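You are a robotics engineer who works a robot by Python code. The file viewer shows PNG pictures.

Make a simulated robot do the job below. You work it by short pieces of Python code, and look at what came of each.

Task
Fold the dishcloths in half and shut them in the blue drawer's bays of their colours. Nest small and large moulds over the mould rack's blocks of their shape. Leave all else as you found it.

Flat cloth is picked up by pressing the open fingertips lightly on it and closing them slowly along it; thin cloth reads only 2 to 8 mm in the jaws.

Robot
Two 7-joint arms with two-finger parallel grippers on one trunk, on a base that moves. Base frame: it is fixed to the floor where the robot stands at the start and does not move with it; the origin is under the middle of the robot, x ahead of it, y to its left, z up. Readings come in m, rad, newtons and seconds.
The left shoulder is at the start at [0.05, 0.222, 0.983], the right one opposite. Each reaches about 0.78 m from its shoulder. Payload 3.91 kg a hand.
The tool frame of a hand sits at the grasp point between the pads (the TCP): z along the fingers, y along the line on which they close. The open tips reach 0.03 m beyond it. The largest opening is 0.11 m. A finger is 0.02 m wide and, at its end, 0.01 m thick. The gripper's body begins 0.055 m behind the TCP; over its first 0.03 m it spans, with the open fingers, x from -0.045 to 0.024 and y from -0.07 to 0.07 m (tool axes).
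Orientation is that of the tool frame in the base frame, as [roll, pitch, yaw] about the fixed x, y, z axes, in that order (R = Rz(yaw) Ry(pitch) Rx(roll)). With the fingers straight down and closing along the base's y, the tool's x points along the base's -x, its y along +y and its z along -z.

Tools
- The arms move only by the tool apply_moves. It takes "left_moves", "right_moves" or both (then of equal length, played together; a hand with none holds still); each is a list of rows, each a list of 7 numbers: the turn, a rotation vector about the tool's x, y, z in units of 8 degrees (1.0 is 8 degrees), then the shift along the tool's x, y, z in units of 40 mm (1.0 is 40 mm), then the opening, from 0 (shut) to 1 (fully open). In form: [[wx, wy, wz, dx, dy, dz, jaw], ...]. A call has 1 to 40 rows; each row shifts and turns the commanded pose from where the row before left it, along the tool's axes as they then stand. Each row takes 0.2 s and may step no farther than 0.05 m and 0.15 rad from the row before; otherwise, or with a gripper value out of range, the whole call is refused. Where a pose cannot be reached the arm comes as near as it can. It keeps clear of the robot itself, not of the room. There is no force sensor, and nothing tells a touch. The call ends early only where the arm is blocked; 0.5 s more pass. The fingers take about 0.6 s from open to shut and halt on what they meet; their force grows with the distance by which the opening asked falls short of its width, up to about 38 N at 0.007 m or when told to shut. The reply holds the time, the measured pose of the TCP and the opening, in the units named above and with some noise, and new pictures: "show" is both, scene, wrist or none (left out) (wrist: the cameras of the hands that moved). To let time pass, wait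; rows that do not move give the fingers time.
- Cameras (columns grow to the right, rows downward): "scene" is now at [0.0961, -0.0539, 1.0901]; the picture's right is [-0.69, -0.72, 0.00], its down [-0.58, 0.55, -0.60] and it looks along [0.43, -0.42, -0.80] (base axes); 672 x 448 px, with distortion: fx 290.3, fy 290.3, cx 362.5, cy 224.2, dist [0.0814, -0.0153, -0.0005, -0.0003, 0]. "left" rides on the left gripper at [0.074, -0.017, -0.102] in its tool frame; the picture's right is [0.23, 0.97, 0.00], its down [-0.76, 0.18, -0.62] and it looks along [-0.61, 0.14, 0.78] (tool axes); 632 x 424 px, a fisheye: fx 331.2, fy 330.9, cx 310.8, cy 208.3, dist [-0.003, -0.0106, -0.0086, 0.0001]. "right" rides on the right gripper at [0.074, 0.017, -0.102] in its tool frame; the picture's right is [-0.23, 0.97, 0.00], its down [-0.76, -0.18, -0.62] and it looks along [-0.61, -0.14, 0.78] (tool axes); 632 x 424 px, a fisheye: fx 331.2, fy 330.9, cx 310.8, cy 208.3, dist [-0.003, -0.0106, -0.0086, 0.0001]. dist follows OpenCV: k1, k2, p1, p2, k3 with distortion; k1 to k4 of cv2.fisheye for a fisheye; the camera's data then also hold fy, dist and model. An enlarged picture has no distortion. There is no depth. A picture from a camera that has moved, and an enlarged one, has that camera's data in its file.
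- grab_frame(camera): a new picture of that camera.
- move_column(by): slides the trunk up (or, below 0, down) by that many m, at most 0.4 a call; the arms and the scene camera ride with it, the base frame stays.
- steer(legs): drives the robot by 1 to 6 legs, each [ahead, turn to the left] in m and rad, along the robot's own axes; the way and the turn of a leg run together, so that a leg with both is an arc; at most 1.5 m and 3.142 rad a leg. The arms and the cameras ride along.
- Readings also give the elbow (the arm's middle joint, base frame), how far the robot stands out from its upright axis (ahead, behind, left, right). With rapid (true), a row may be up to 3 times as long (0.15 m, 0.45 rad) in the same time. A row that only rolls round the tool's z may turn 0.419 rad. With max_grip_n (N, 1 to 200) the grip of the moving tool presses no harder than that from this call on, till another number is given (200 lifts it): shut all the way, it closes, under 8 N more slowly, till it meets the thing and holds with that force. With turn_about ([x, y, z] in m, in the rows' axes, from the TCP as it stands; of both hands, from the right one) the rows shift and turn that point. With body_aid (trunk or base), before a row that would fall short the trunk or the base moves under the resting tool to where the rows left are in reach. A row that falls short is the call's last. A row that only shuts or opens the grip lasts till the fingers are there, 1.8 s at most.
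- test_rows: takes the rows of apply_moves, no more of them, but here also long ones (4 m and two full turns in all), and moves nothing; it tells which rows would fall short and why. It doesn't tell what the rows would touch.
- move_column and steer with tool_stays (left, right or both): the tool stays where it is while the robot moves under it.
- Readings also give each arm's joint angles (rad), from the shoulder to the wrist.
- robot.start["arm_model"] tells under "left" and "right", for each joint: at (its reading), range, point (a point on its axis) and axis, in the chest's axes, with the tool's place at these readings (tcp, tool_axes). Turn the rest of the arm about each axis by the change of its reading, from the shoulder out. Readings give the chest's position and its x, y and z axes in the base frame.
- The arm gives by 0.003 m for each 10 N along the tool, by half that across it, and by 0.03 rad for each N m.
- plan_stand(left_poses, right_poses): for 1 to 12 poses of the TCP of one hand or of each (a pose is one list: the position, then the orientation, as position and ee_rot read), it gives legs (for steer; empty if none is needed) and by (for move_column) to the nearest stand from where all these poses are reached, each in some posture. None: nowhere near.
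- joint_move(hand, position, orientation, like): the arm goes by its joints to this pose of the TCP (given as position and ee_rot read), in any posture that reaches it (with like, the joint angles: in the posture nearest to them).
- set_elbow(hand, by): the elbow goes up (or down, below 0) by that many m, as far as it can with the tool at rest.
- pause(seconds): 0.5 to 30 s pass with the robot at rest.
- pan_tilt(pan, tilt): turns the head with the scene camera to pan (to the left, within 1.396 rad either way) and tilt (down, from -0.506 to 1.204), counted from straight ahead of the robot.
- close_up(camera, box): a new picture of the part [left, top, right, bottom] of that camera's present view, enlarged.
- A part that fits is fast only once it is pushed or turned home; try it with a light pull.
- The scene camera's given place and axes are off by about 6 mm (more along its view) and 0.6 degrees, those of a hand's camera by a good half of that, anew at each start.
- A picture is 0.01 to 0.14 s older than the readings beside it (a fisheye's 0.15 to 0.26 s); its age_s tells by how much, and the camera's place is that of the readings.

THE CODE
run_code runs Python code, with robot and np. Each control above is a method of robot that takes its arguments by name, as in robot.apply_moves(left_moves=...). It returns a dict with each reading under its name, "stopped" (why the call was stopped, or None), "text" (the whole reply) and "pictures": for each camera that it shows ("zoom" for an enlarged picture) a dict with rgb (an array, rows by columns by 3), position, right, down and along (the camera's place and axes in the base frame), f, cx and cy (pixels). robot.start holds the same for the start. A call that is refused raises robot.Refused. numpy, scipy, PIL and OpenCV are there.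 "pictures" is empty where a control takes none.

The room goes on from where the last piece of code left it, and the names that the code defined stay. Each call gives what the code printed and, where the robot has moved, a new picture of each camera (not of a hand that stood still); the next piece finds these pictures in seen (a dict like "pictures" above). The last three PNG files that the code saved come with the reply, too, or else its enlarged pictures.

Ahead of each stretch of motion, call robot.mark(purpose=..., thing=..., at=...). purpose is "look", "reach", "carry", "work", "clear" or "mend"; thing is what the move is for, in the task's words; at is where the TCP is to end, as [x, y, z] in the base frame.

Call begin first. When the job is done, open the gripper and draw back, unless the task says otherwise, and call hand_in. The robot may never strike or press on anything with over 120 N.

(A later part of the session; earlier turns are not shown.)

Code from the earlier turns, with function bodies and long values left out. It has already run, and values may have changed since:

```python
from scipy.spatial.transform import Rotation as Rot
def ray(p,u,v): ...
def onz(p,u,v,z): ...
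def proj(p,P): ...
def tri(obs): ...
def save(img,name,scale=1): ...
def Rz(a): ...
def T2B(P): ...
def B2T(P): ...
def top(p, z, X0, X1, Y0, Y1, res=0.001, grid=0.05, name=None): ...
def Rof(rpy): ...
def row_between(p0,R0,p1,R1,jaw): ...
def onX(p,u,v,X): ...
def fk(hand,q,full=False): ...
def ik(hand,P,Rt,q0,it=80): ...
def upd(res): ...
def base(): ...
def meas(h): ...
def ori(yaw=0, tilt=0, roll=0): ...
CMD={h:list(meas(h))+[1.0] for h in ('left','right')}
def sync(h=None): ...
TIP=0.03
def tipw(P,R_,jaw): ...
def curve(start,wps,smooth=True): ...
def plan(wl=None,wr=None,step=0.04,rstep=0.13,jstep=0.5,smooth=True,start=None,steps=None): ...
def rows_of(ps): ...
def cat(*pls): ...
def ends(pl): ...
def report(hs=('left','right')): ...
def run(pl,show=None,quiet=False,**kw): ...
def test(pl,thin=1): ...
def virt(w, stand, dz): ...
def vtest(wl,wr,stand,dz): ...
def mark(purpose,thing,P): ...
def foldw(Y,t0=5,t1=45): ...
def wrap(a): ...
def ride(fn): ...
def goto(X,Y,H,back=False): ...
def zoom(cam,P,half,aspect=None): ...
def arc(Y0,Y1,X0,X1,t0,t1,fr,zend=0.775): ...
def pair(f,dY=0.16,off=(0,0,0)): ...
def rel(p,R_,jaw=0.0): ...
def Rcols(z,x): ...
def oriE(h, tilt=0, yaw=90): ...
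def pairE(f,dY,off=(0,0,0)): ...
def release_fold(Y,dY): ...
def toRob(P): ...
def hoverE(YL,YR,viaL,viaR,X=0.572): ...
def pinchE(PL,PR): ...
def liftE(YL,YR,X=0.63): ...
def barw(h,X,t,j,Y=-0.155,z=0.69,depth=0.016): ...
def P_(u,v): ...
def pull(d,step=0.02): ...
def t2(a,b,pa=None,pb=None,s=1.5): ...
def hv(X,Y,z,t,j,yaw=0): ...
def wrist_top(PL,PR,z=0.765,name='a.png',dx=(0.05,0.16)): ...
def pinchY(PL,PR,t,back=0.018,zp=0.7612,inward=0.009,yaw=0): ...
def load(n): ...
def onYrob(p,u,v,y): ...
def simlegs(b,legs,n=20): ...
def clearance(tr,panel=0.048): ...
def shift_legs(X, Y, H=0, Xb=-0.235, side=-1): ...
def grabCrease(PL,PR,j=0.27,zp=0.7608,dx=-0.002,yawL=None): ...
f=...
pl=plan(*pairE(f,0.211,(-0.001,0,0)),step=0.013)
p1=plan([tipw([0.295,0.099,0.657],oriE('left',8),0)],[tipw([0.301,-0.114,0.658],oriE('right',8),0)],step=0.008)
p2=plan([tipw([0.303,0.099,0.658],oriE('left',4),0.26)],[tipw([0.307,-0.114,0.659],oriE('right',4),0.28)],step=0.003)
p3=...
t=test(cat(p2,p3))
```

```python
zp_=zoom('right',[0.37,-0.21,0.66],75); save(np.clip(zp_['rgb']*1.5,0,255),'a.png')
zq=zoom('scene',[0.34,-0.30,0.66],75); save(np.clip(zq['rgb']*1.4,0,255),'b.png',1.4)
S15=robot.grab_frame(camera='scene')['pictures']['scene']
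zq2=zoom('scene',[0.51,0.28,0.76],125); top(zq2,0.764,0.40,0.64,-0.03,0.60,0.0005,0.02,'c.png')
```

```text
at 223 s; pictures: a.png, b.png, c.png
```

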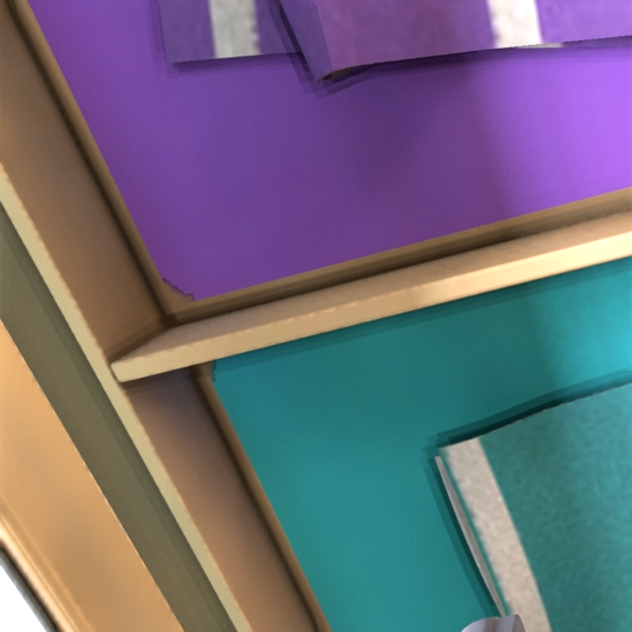

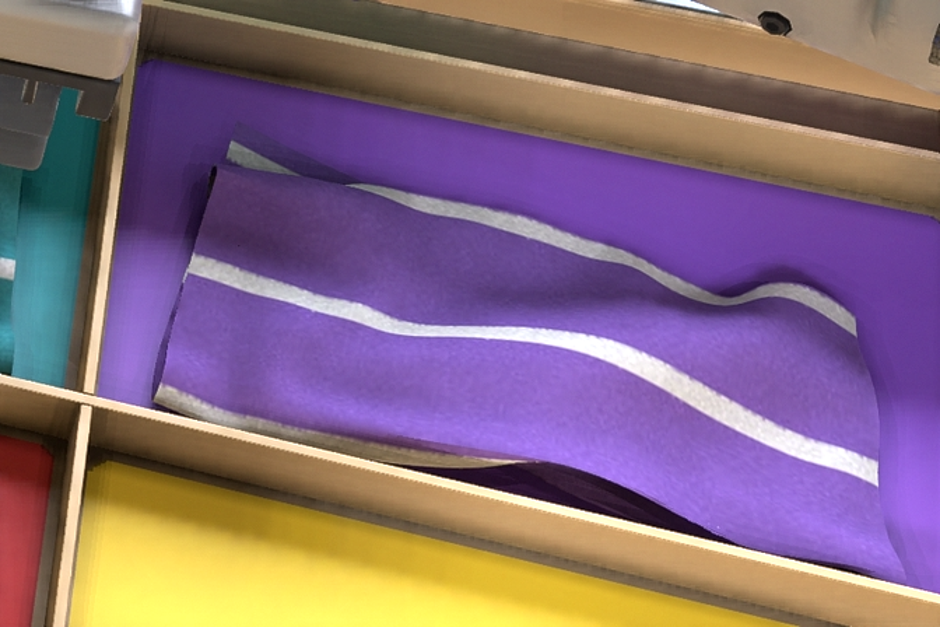

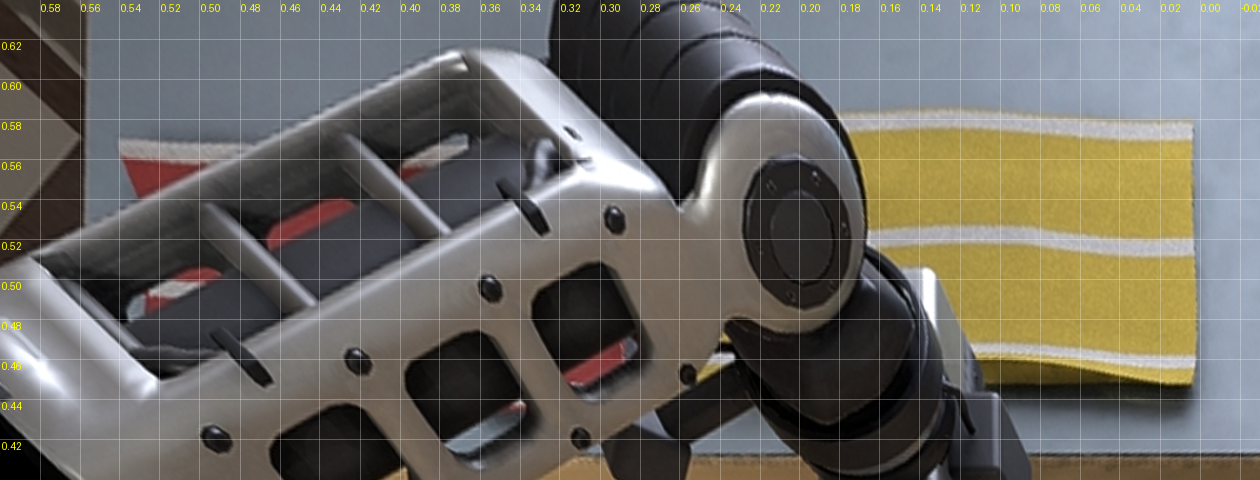

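```python
sync()
def e_r(X,Y,z,j=0.02,t=2): return tipw([X,Y,z],oriE('right',t),j)
pl=plan(None,[e_r(0.327,-0.19,0.73,0.1),e_r(0.326,-0.215,0.675),e_r(0.325,-0.215,0.6505),e_r(0.312,-0.215,0.6505),e_r(0.301,-0.215,0.6505)],steps=[0.035,0.03,0.01,0.006,0.006],smooth=True)
t=test(pl);print(t)
if 'every' in t:
    mark('mend','purple dishcloth',pl['right'][-1][0])
    res=run(pl)
    zp_=zoom('right',[0.35,-0.21,0.655],120); save(np.clip(zp_['rgb']*1.5,0,255),'a.png')
    zq=zoom('left',[0.35,-0.22,0.66],70); save(np.clip(zq['rgb']*1.4,0,255),'b.png',1.0)
```

```text
every row is in reach
["right joints allow a turn about the tool's z of: [4.189, -2.443]"]
rows 11 t 225.4
right tcp [ 0.3007 -0.2152  0.6813] tip [ 0.3017 -0.2153  0.6513] err mm [ 0.8 -0.2  0.8] rot deg [-0.3  0.1  0.1] open 0.0018
at 225 s; pictures: scene, right, a.png, b.png
```

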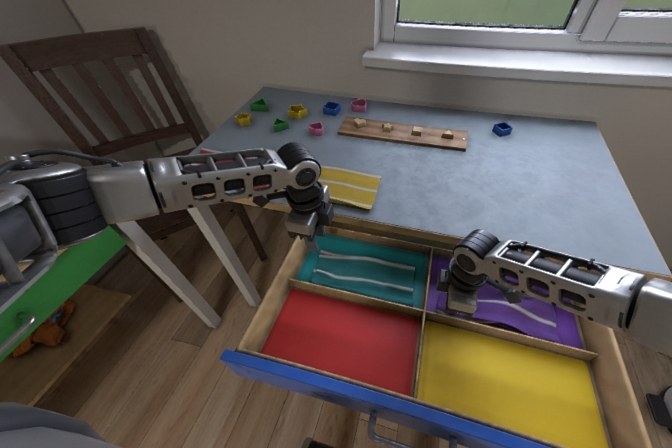

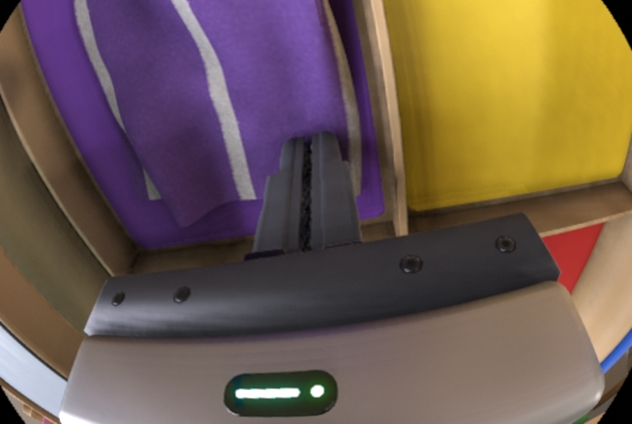

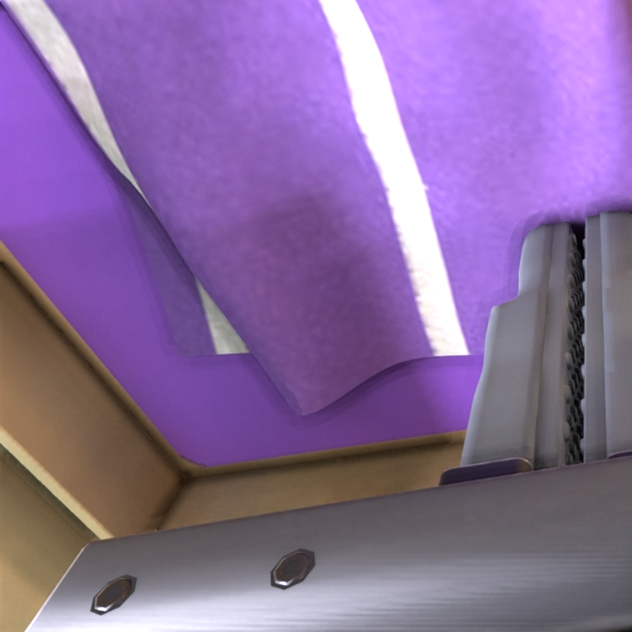

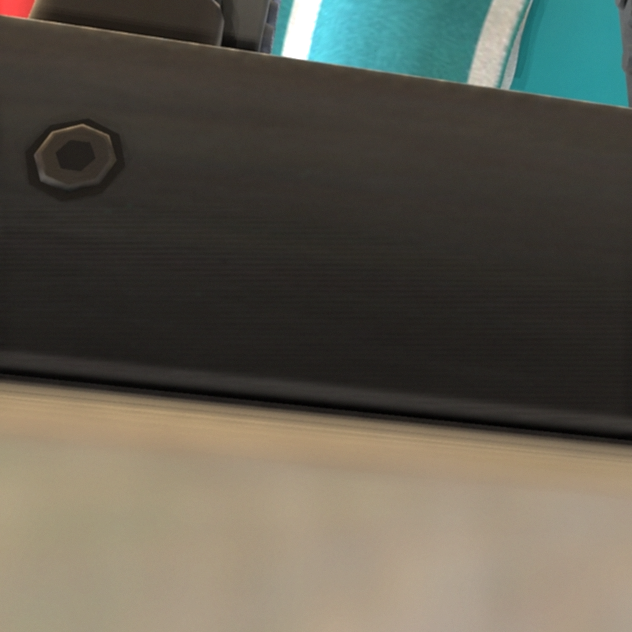

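```python
pl=plan(None,[e_r(0.305,-0.215,0.661),e_r(0.331,-0.213,0.661),e_r(0.333,-0.213,0.6480),e_r(0.322,-0.213,0.6480),e_r(0.311,-0.213,0.6480)],steps=[0.02,0.02,0.008,0.006,0.006],smooth=True)
res=run(pl)
zp_=zoom('right',[0.35,-0.21,0.655],120); save(np.clip(zp_['rgb']*1.5,0,255),'a.png')
```

```text
["right joints allow a turn about the tool's z of: [4.189, -2.443]"]
rows 8 t 227.3
right tcp [ 0.3105 -0.213   0.6784] tip [ 0.3115 -0.213   0.6484] err mm [0.5 0.  0.4] rot deg [-0.2  0.   0.1] open 0.0021
at 227 s; pictures: scene, right, a.png
```

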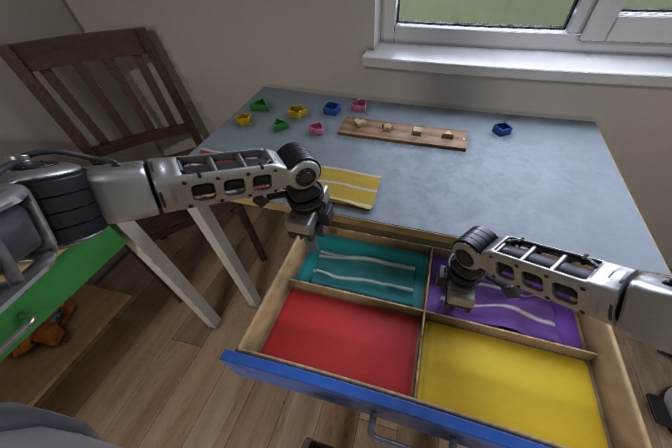

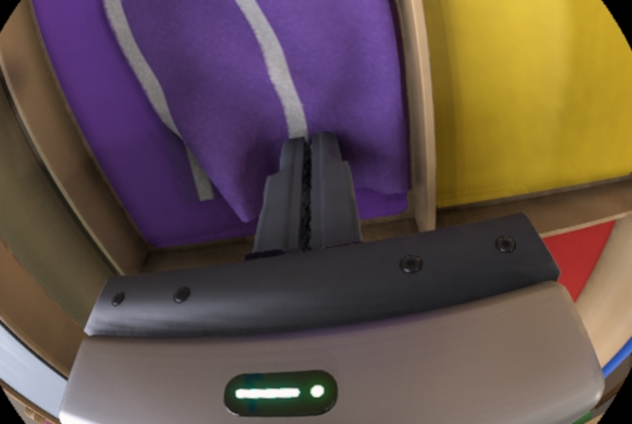

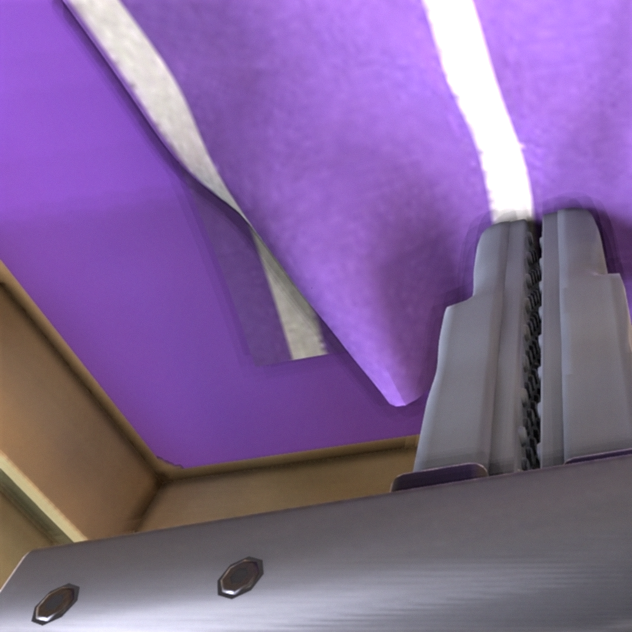

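```python
pl=plan(None,[e_r(0.322,-0.213,0.6478),e_r(0.336,-0.213,0.6478),e_r(0.336,-0.211,0.67),e_r(0.335,-0.14,0.755,0.3)],steps=[0.006,0.006,0.015,0.035],smooth=True)
res=run(pl)
zp_=zoom('right',[0.36,-0.21,0.66],90); save(np.clip(zp_['rgb']*1.5,0,255),'a.png')
zq=zoom('scene',[0.34,-0.30,0.66],75); save(np.clip(zq['rgb']*1.4,0,255),'b.png',1.4)
```

```text
["right joints allow a turn about the tool's z of: [4.189, -2.443]"]
rows 9 t 229.6
right tcp [ 0.3349 -0.1391  0.7856] tip [ 0.3358 -0.1393  0.7556] err mm [0.9 0.9 0.6] rot deg [-0.2  0.3  0.1] open 0.0328
at 230 s; pictures: scene, right, a.png, b.png
```

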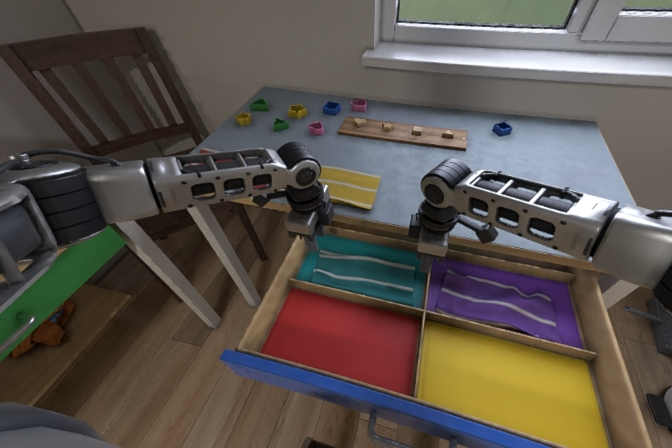

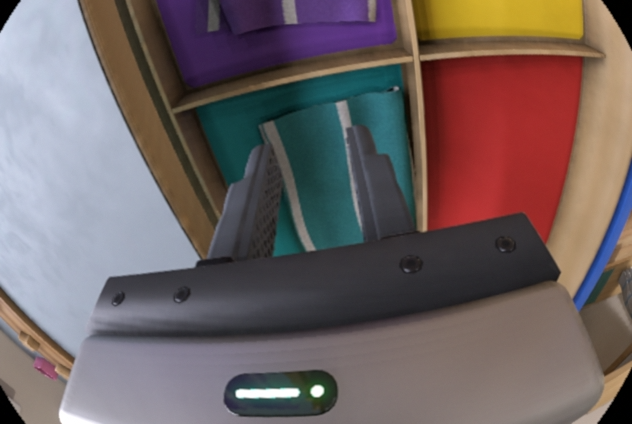

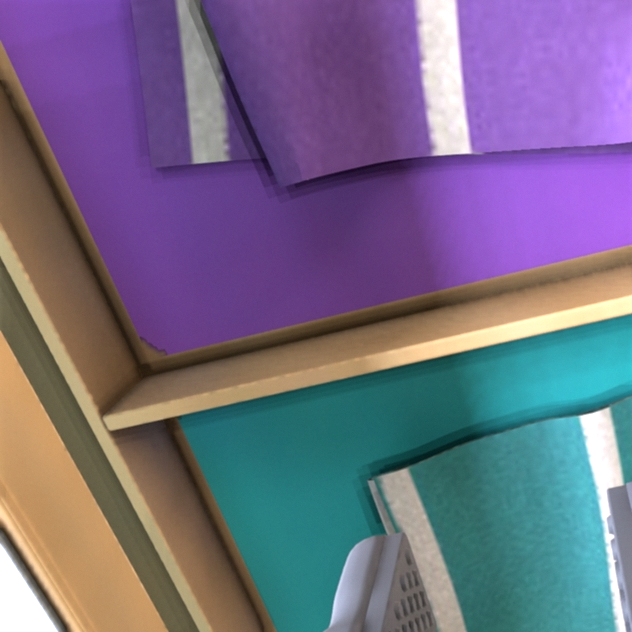

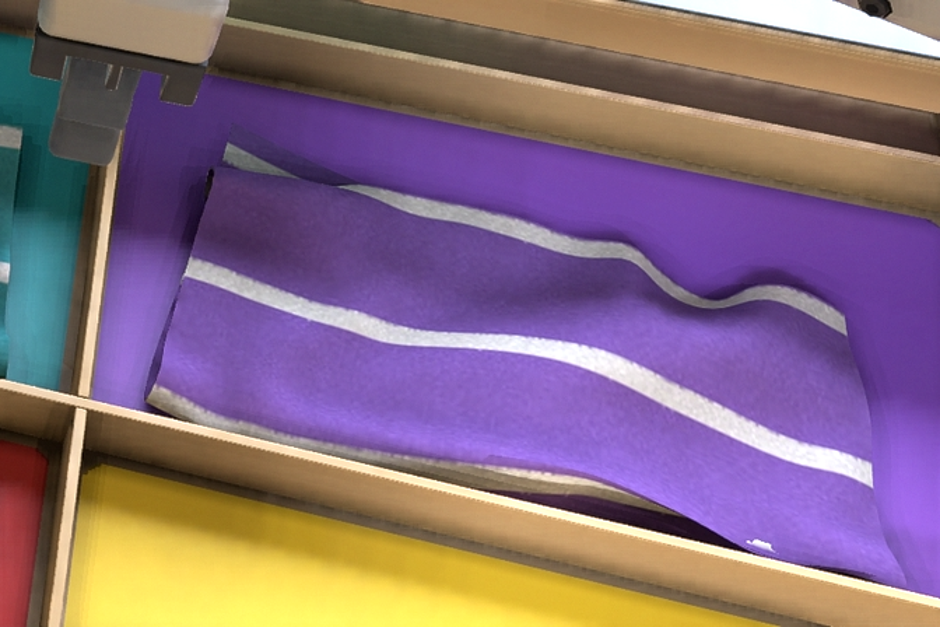

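```python
sync()
import re
def probe(h,z,ang,r0=0.36,r1=0.05,tilt=45):
    d=np.array([np.cos(np.radians(ang)),np.sin(np.radians(ang)),0])
    Rp=Rcols(-d*np.sin(np.radians(tilt))+np.array([0,0,-np.cos(np.radians(tilt))]),d+np.array([0,0,-1.0]))
    rs=np.arange(r0,r1,-0.015)
    W=[rel(d*0.40+[0,0,0.82],Rp)]+[rel(d*r+[0,0,z]-0.03*Rp[:,2],Rp) for r in rs]
    t=robot.test_rows(**{h+'_moves':rows_of([tuple(CMD[h])]+W)})['text']
    m=re.search(r'row (\d+): (.*?); short by ([\d.]+)',t)
    return (round(rs[max(int(m.group(1))-2,0)]+float(m.group(3)),3),m.group(1),m.group(2)[:30]) if m else t
for z in (0.69,0.74):
    print(z,[(a,probe('right',z,a,tilt=30)) for a in (-10,-30,-50,-70,-90)])
```

```text
0.69 [(-10, (np.float64(0.17), '15', "the arm would meet the robot's")), (-30, (np.float64(0.202), '13', "the arm would meet the robot's")), (-50, (np.float64(0.243), '11', "the arm would meet the robot's")), (-70, (np.float64(0.219), '12', "the arm would meet the robot's")), (-90, (np.float64(0.199), '13', "the arm would meet the robot's"))]
0.74 [(-10, (np.float64(0.113), '19', "the arm would meet the robot's")), (-30, (np.float64(0.14), '17', "the arm would meet the robot's")), (-50, (np.float64(0.192), '14', "the arm would meet the robot's")), (-70, (np.float64(0.185), '14', "the arm would meet the robot's")), (-90, (np.float64(0.167), '16', "the arm would meet the robot's"))]
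at 230 s; pictures: scene
```

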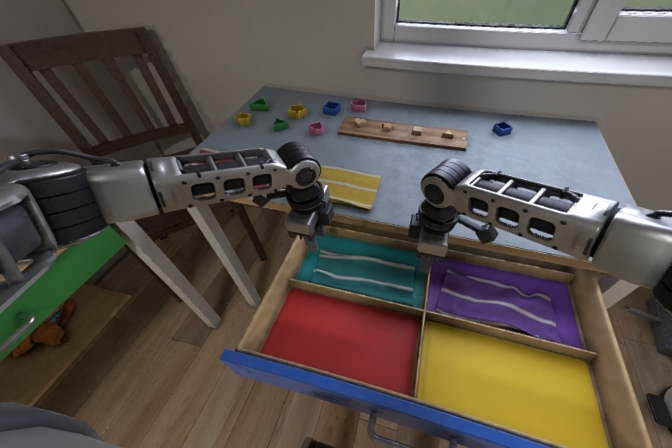

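```python
def eR(X,Y,z,t,j=0.0): return tipw([X,Y,z],oriE('right',t),j)
def eL(X,Y,z,t,j=0.0): return tipw([X,Y,z],oriE('left',t),j)
p1=plan([eL(0.33,0.11,0.80,3,0.44),eL(0.33,0.11,0.83,3,0.44)],[eR(0.25,-0.20,0.73,25,0.05),eR(0.232,-0.20,0.663,38)],steps=[0.04,0.03])
p2=plan(None,[eR(0.25,-0.20,0.662,38),eR(0.402,-0.20,0.662,38)],steps=[0.008,0.022],smooth=False,start=ends(p1))
p3=plan(None,[eR(0.375,-0.20,0.69,36),eR(0.345,-0.17,0.77,18,0.2),eR(0.34,-0.11,0.83,3,0.44)],step=0.04,start=ends(p2))
t=test(p1);print(t)
tt=robot.test_rows(right_moves=rows_of([p1['right'][0],p1['right'][len(p1['right'])//2],p1['right'][-1]]+p2['right'][1:]+p3['right'][1:]))['text'];print(tt)
if 'every' in t and 'every' in tt:
    mark('work','blue drawer',p2['right'][-1][0])
    run(p1); run(p2)
    mark('clear','blue drawer',p3['right'][-1][0])
    run(p3)
    S16=robot.grab_frame(camera='scene')['pictures']['scene']
    top(S16,0.73,0.05,0.50,-0.58,0.26,0.0007,0.02,'b.png')
```

```text
every row is in reach
every row is in reach
["left joints allow a turn about the tool's z of: [2.269, -4.189]", "right joints allow a turn about the tool's z of: [3.665, -3.84]"]
rows 6 t 231.6
left tcp [0.3289 0.1091 0.8584] tip [0.3306 0.1091 0.8284] err mm [ 0.5 -0.9 -1.6] rot deg [ 0.  -0.2  0.4] open 0.0488
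right tcp [ 0.2139 -0.2006  0.6845] tip [ 0.2324 -0.2006  0.6609] err mm [ 0.4 -0.6 -2.1] rot deg [ 0.3 -0.1 -0.2] open 0.0001
["right joints allow a turn about the tool's z of: [4.014, -3.491]"]
rows 10 t 233.9
right tcp [ 0.3797 -0.2008  0.6847] tip [ 0.3981 -0.2008  0.6609] err mm [-3.8 -0.8 -0.9] rot deg [ 0.3  0.4 -0.4] open 0.0001
["right joints allow a turn about the tool's z of: [4.014, -2.443]"]
rows 6 t 235.5
right tcp [ 0.3386 -0.1103  0.8594] tip [ 0.3403 -0.1103  0.8294] err mm [ 0.2 -0.3 -0.6] rot deg [-0.1 -0.2 -0.4] open 0.0477
at 235 s; pictures: scene, right, left, b.png
```

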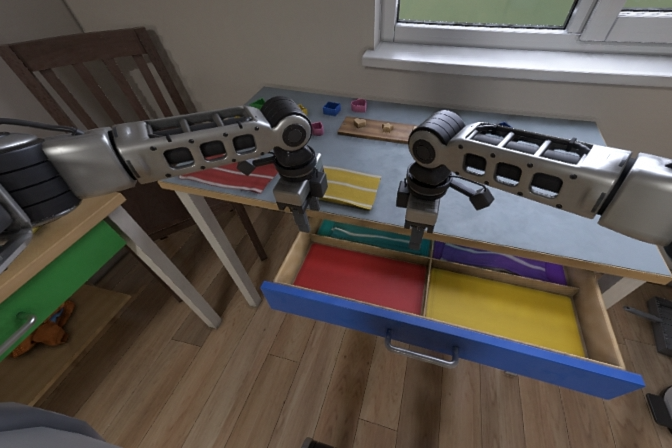

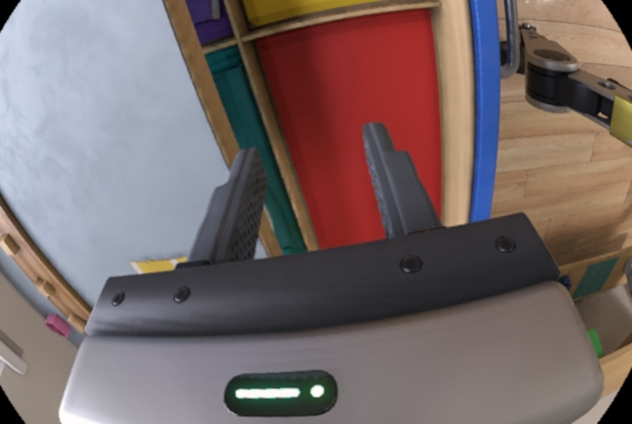

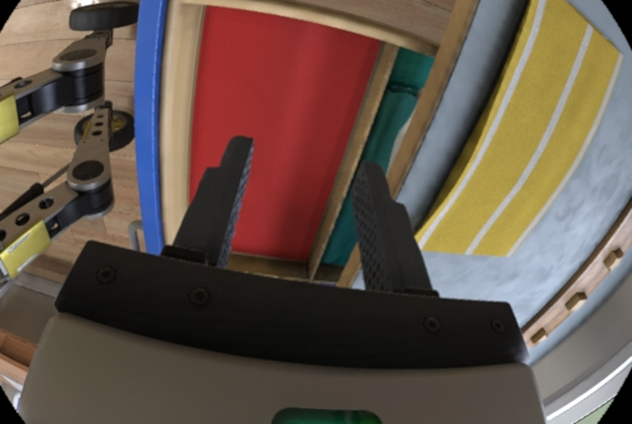

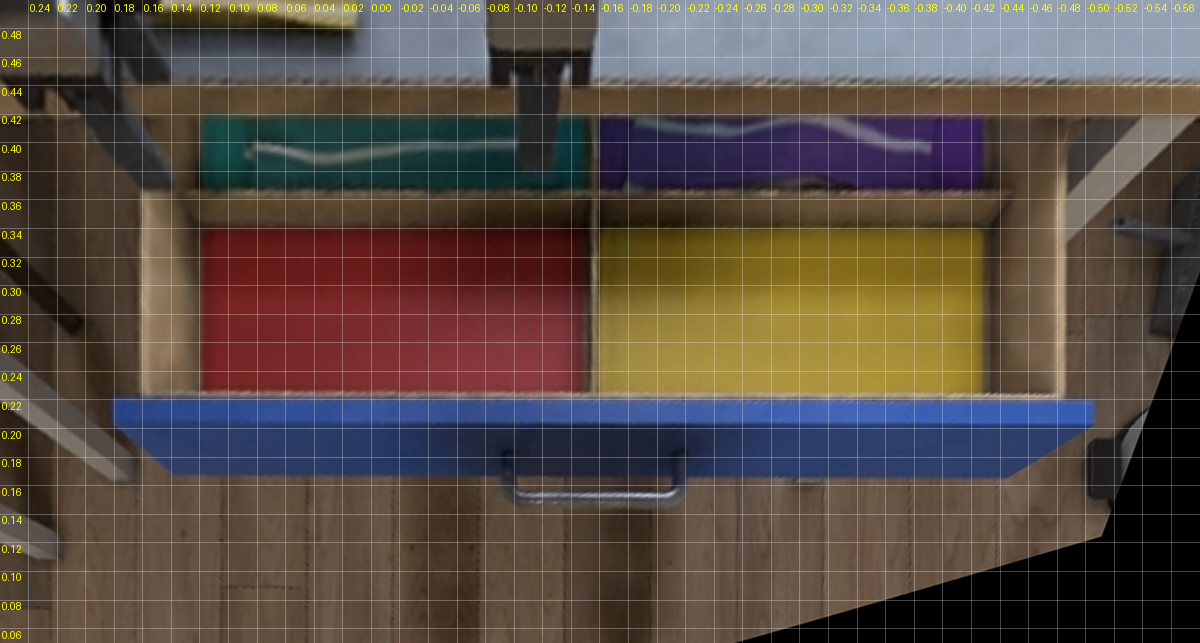

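```python
sync()
PANEL=0.20
def clearance(tr,panel=None):
    panel=PANEL if panel is None else panel; m=9
    pts=[(0.165,y) for y in np.linspace(-0.19,0.19,9)]+[(x,s*0.19) for x in (-0.1,0,0.08) for s in (-1,1)]
    for x,y,h in tr:
        for px,py in pts:
            X=x+px*np.cos(h)-py*np.sin(h); Y=y+px*np.sin(h)+py*np.cos(h)
            lim=panel-0.043 if -0.25<Y<-0.075 else (panel if -0.52<Y<0.20 else 0.41)
            m=min(m,lim-X)
    return round(m,3)
def golegs(X,Y,H,back=False,b=None):
    b=base() if b is None else b; d=np.array([X-b[0],Y-b[1]]); dist=np.linalg.norm(d); a=np.degrees(np.arctan2(d[1],d[0]))
    if back: a=wrap(a+180); dist=-dist
    return [[0,float(np.radians(wrap(a-b[2])))],[float(dist),0],[0,float(np.radians(wrap(H-a)))]]
for st in [(-0.085,0.0,11),(-0.085,0.02,9)]:
    legs=golegs(*st); print(st,clearance(simlegs(base(),legs)),clearance(simlegs(st,[[0,np.radians(-30-st[2])]])))
    W=lambda f,Y:[f(0.44,Y,0.82,3,0.44),f(0.465,Y,0.76,3,0.44),f(0.49,Y,0.76,6),f(0.45,Y,0.88,4)]
    print(vtest(W(eL,0.237),W(eR,0.028),st,0)[:200])
    for H in (-26,-32):
        W=lambda f,Y:[f(0.36,Y,0.87,4),f(0.378,Y,0.775,25),f(0.375,Y,0.735,28),f(0.295,Y,0.66,6)]
        print(H,vtest(W(eL,-0.214),W(eR,-0.424),(st[0],st[1],H),0)[:200])
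```

```text
(-0.085, 0.0, 11) 0.003 0.047
every row is in reach
-26 every row is in reach
-32 every row is in reach
(-0.085, 0.02, 9) 0.011 0.047
every row is in reach
-26 every row is in reach
-32 every row is in reach
at 235 s; pictures: scene
```

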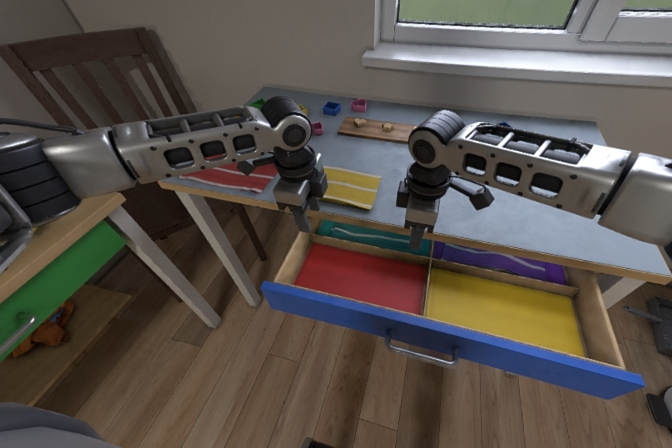

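```python
legs=golegs(-0.14,0.012,9)+[[0.055,0.0]]; print(clearance(simlegs(base(),legs)))
mark('reach','yellow dishcloth',eL(0.465,0.237,0.76,3)[0])
res=ride(lambda:robot.steer(legs=legs)); print(base())
pl=plan([eL(0.41,0.27,0.825,3,0.44),eL(0.462,0.237,0.805,3,0.44)],[eR(0.44,0.06,0.825,3,0.44),eR(0.462,0.028,0.805,3,0.44)],step=0.04,rstep=0.14)
t=test(pl);print(t)
if 'every' in t:
    res=run(pl)
    za=zoom('left',[0.48,0.237,0.77],120); zb=zoom('right',[0.48,0.028,0.77],120); save(za,'b.png'); save(zb,'c.png')
    wrist_top([0.455,0.237],[0.455,0.028])
```

```text
0.05
[-0.0846  0.0255  9.4334]
every row is in reach
["left joints allow a turn about the tool's z of: [1.92, -4.189]", "right joints allow a turn about the tool's z of: [3.665, -2.443]"]
rows 4 t 245.5
left tcp [0.459  0.2376 0.8348] tip [0.4605 0.2377 0.8048] err mm [-1.4  0.6 -0.2] rot deg [ 0.1  0.2 -0.1] open 0.0488
right tcp [0.4595 0.0292 0.8345] tip [0.461  0.0291 0.8045] err mm [-0.9  1.2 -0.5] rot deg [-0.2  0.1  0. ] open 0.0477
at 245 s; pictures: scene, right, left, b.png, c.png, a.png
```

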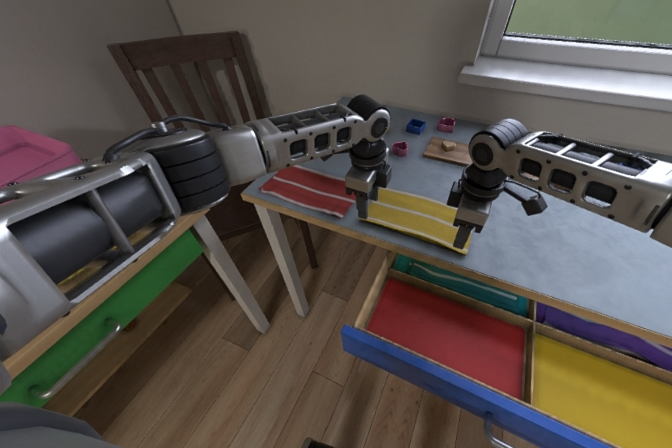

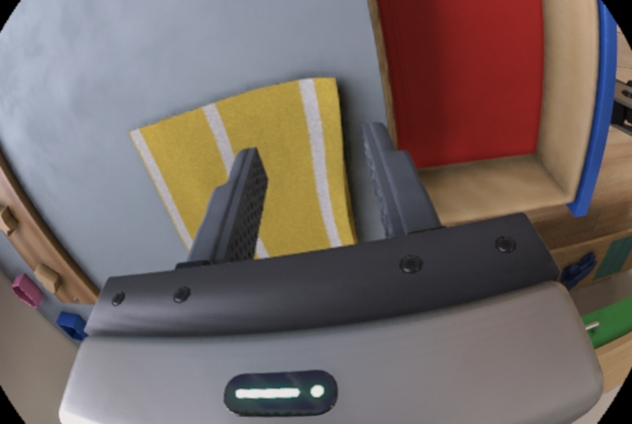

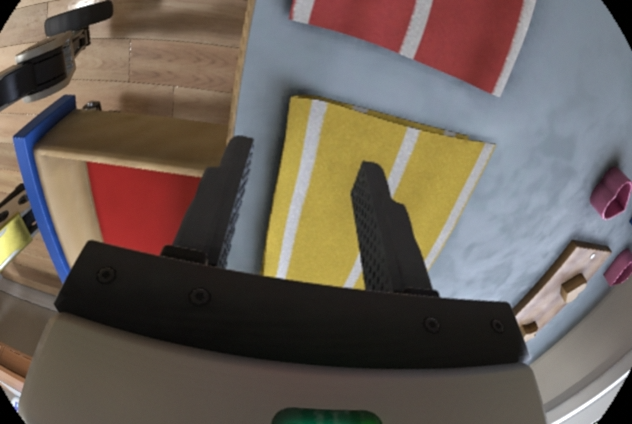

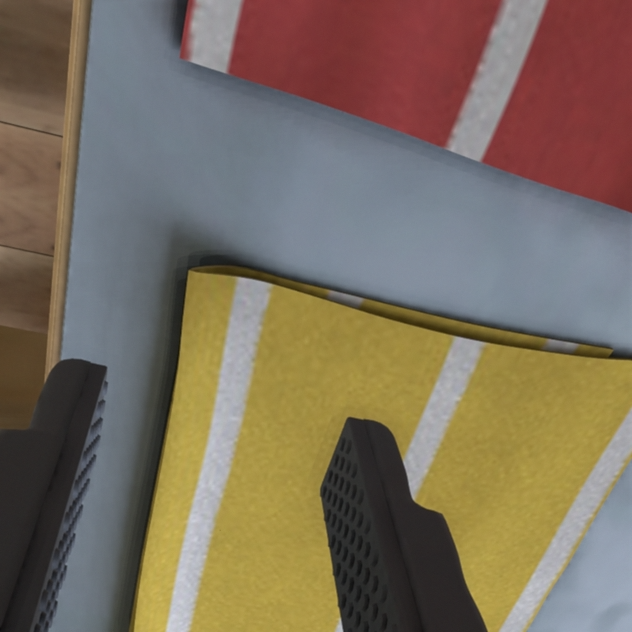

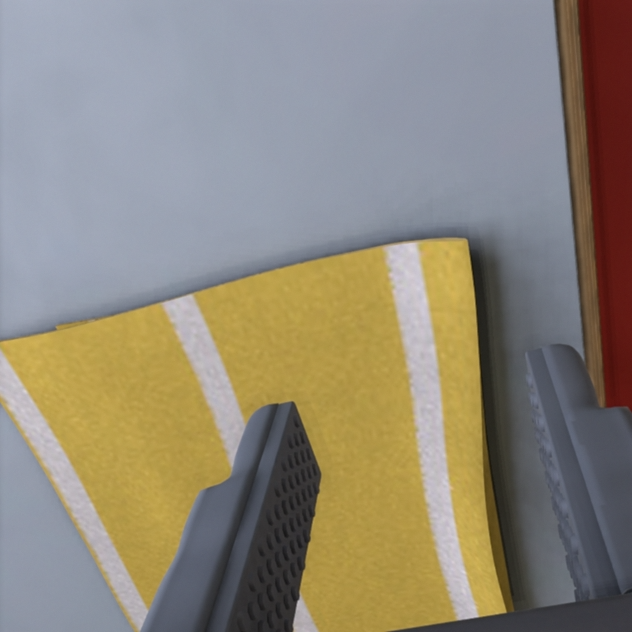

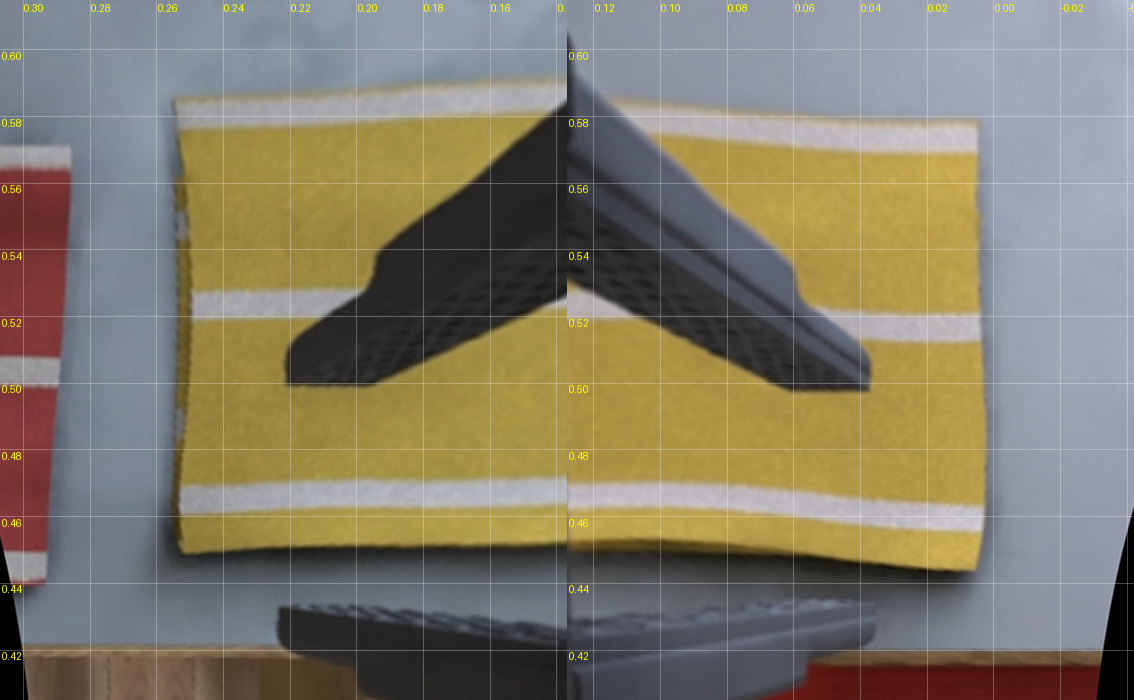

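```python
j=0.32;zp=0.7604
p1=plan([eL(0.461,0.235,0.778,4,j),eL(0.4615,0.235,zp,4,j)],[eR(0.456,0.027,0.778,4,j),eR(0.4565,0.027,zp,4,j)],steps=[0.02,0.007])
p2=plan([eL(0.4615,0.235,zp,5)],[eR(0.4565,0.027,zp,5)],jstep=j/3+1e-4,start=ends(p1))
t=test(cat(p1,p2));print(t)
if 'every' in t:
    run(p1); res=run(p2)
    za=zoom('left',[0.465,0.237,0.77],100); zb=zoom('right',[0.46,0.028,0.77],100)
```

```text
every row is in reach
["left joints allow a turn about the tool's z of: [1.92, -4.189]", "right joints allow a turn about the tool's z of: [3.665, -2.443]"]
rows 4 t 246.6
left tcp [0.4597 0.2357 0.7919] tip [0.4618 0.2357 0.762 ] err mm [0.3 0.7 1.6] rot deg [ 0.1  0.1 -0.1] open 0.0354
right tcp [0.4529 0.0276 0.7912] tip [0.4551 0.0275 0.7613] err mm [-1.5  0.6  0.9] rot deg [-0.1 -0.2 -0.1] open 0.0353
["left joints allow a turn about the tool's z of: [1.92, -4.189]", "right joints allow a turn about the tool's z of: [3.665, -2.443]"]
rows 3 t 247.9
left tcp [0.4595 0.2349 0.7912] tip [0.4624 0.2349 0.7613] err mm [ 0.6 -0.1  0.9] rot deg [-0.1 -0.4  0.1] open 0.008
right tcp [0.4532 0.0274 0.7914] tip [0.4559 0.0274 0.7615] err mm [-0.7  0.4  1.1] rot deg [ 0.1 -0.1  0.2] open 0.0087
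at 248 s; pictures: scene, right, left, 546_zoom.png, 548_zoom.png
```

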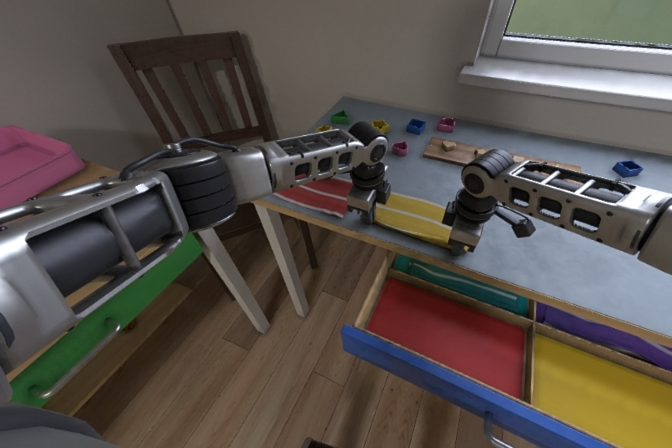

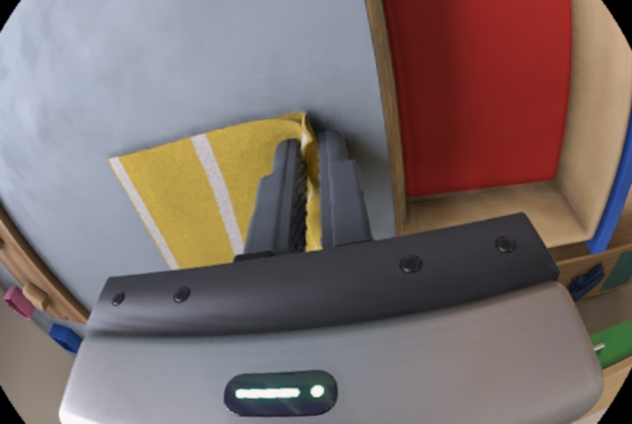

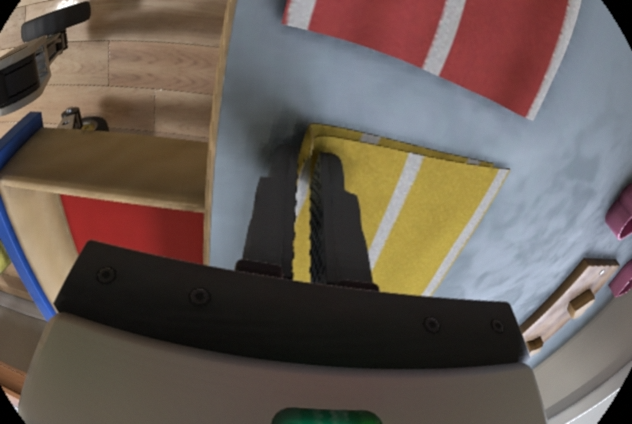

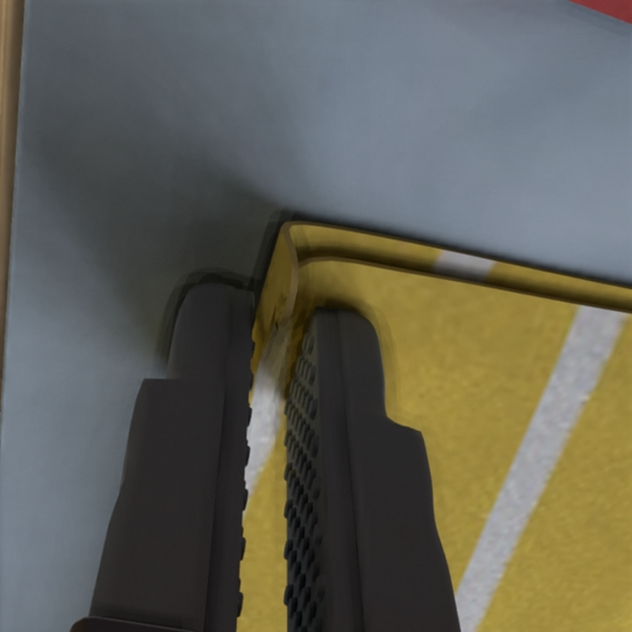

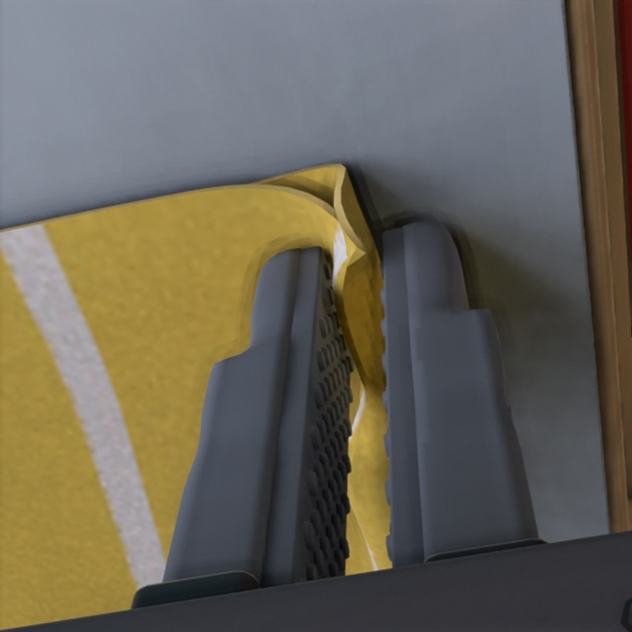

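```python
pl=plan([eL(0.46,0.235,0.80,5),eL(0.44,0.215,0.86,4),eL(0.39,0.17,0.888,3)],[eR(0.456,0.026,0.80,5),eR(0.445,0.006,0.86,4),eR(0.42,-0.037,0.888,3)],step=0.025)
t=test(pl);print(t)
if 'every' in t:
    mark('carry','yellow dishcloth',eL(0.28,-0.214,0.66,6)[0])
    res=run(pl)
```

```text
every row is in reach
["left joints allow a turn about the tool's z of: [2.269, -3.84]", "right joints allow a turn about the tool's z of: [3.665, -2.618]"]
rows 8 t 250.0
left tcp [0.3889 0.171  0.9158] tip [0.3906 0.171  0.8859] err mm [ 0.4  1.  -2.2] rot deg [ 0.  -0.4  0.1] open 0.0024
right tcp [ 0.4175 -0.0359  0.9185] tip [ 0.4191 -0.0358  0.8885] err mm [-1.   1.1  0.5] rot deg [ 0.3 -0.1 -0.1] open 0.0073
at 250 s; pictures: scene, right, left
```

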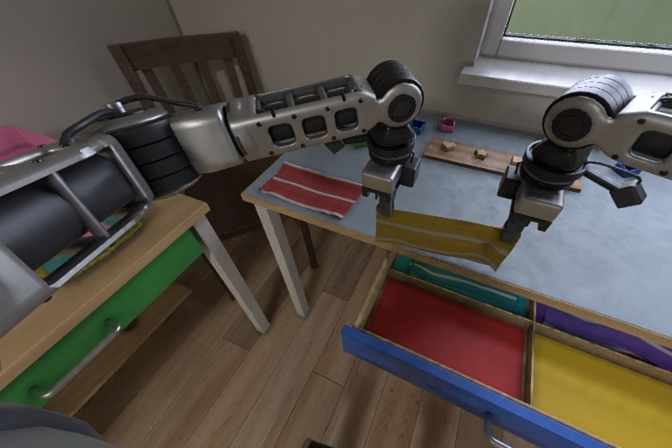

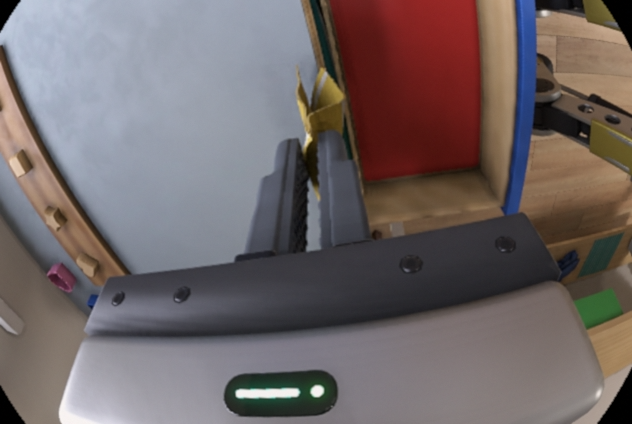

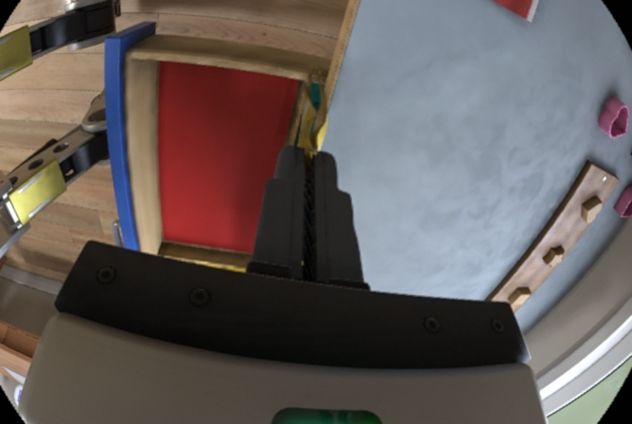

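```python
res=ride(lambda:robot.steer(legs=[[0,float(np.radians(-38))]])); print(base()); report()
def formation_to(CL,CR,tl,jaw=0.0,n=3,zs=None):
    # both hands keep their distance while the line between them turns
    a,b=[CMD[h][0]+TIP*CMD[h][1][:,2] for h in ('left','right')]
    CL=np.array(CL,float);CR=np.array(CR,float); WL=[];WR=[]
    c0=(a+b)/2;c1=(CL+CR)/2; d0=a-b;d1=CL-CR
    an0=np.arctan2(d0[1],d0[0]);an1=np.arctan2(d1[1],d1[0]); l0=np.linalg.norm(d0[:2]);l1=np.linalg.norm(d1[:2])
    for k in range(1,n+1):
        s=k/n; c=c0+(c1-c0)*s
        if zs: c[2]=zs[k-1]
        an=an0+(an1-an0)*s; d=(l0+(l1-l0)*s)/2*np.array([np.cos(an),np.sin(an),0])
        for h,W,sg in (('left',WL,1),('right',WR,-1)):
            R0_=CMD[h][1];R1_=oriE(h,tl); R_=R0_@Rot.from_rotvec(Rot.from_matrix(R0_.T@R1_).as_rotvec()*s).as_matrix()
            W.append(tipw(c+sg*d,R_,jaw))
    return WL,WR
pl=plan(*formation_to([0.368,-0.214,0.795],[0.368,-0.424,0.795],18,zs=[0.882,0.85,0.795]),step=0.025)
t=test(pl);print(t)
if 'every' in t:
    res=run(pl)
    zc=zoom('scene',[0.36,-0.32,0.73],90); save(zc,'a.png',1.3)
    za=zoom('left',[0.37,-0.214,0.74],100); zb=zoom('right',[0.37,-0.424,0.74],100); save(za,'b.png'); save(zb,'c.png')
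```

```text
[ -0.0845   0.0203 -28.2673]
left tcp [ 0.3813 -0.1494  0.9164] tip [ 0.3827 -0.1504  0.8864] err mm [0. 0. 0.] rot deg [0. 0. 0.] open 0.0024
right tcp [ 0.2782 -0.3305  0.9187] tip [ 0.2794 -0.3313  0.8887] err mm [0. 0. 0.] rot deg [0. 0. 0.] open 0.0025
every row is in reach
["left joints allow a turn about the tool's z of: [3.316, -3.665]", "right joints allow a turn about the tool's z of: [4.538, -1.571]"]
rows 7 t 257.1
left tcp [ 0.3587 -0.2142  0.8233] tip [ 0.368  -0.2143  0.7948] err mm [ 0.  -0.2 -0.2] rot deg [-0.3 -0.   0.1] open 0.0024
right tcp [ 0.3568 -0.425   0.8245] tip [ 0.3661 -0.425   0.796 ] err mm [-1.9 -1.   1. ] rot deg [ 0.1 -0.1 -0. ] open 0.0025
at 258 s; pictures: scene, right, left, a.png, b.png, c.png
```

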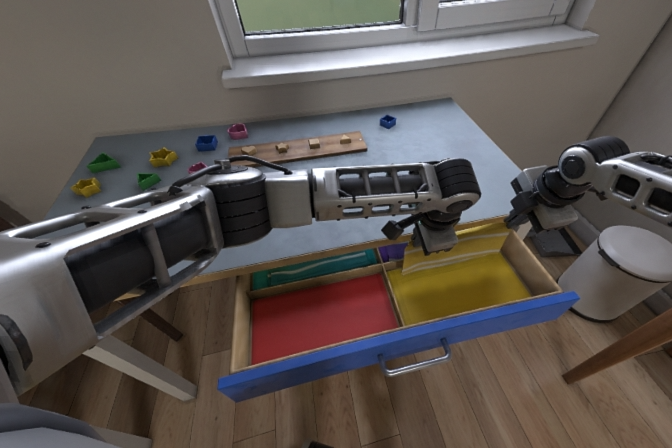

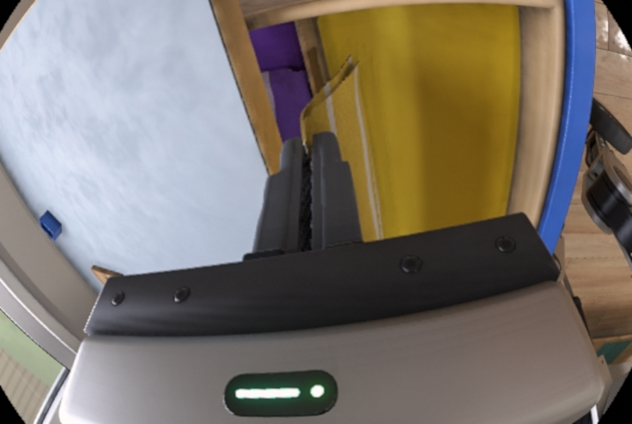

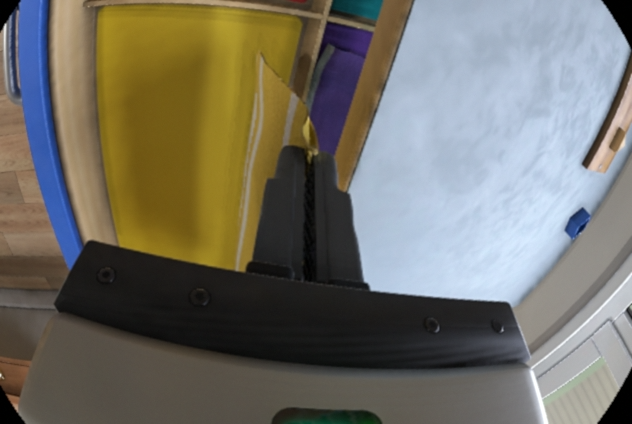

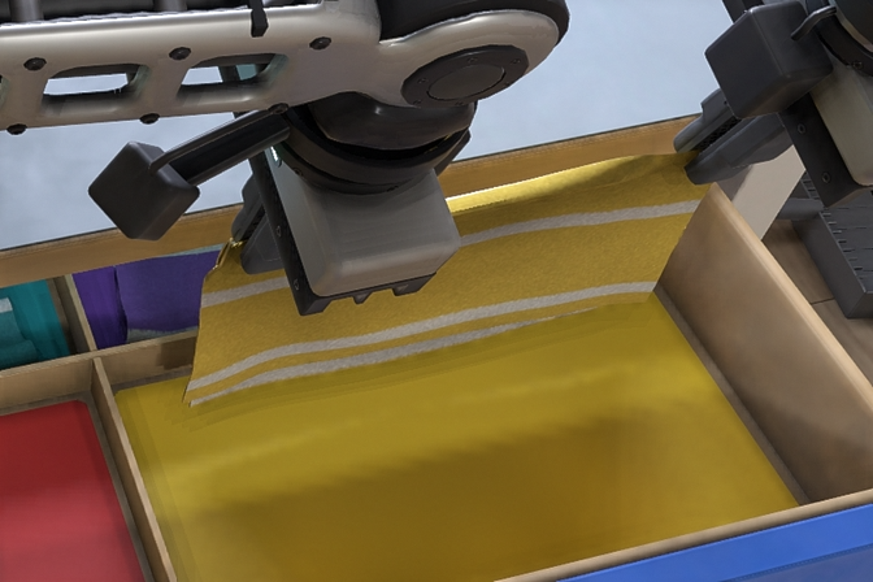

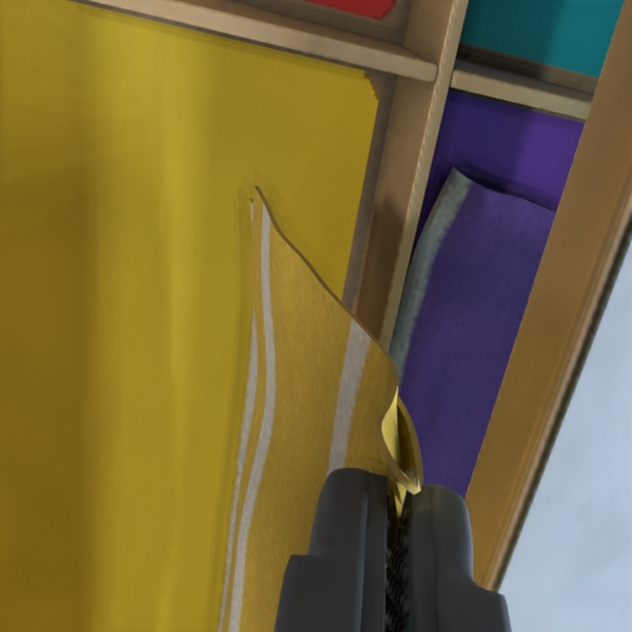

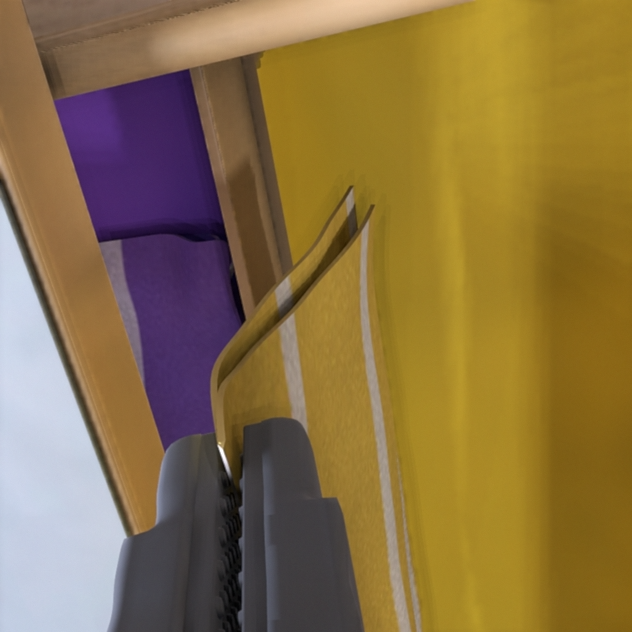

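```python
report()
print(base())
```

```text
left tcp [ 0.3587 -0.2142  0.8233] tip [ 0.368  -0.2143  0.7948] err mm [ 0.  -0.2 -0.2] rot deg [-0.3 -0.   0.1] open 0.0024
right tcp [ 0.3568 -0.425   0.8245] tip [ 0.3661 -0.425   0.796 ] err mm [-1.9 -1.   1. ] rot deg [ 0.1 -0.1 -0. ] open 0.0025
[ -0.0845   0.0203 -28.2673]
at 258 s; pictures: none, as the robot has not moved
```

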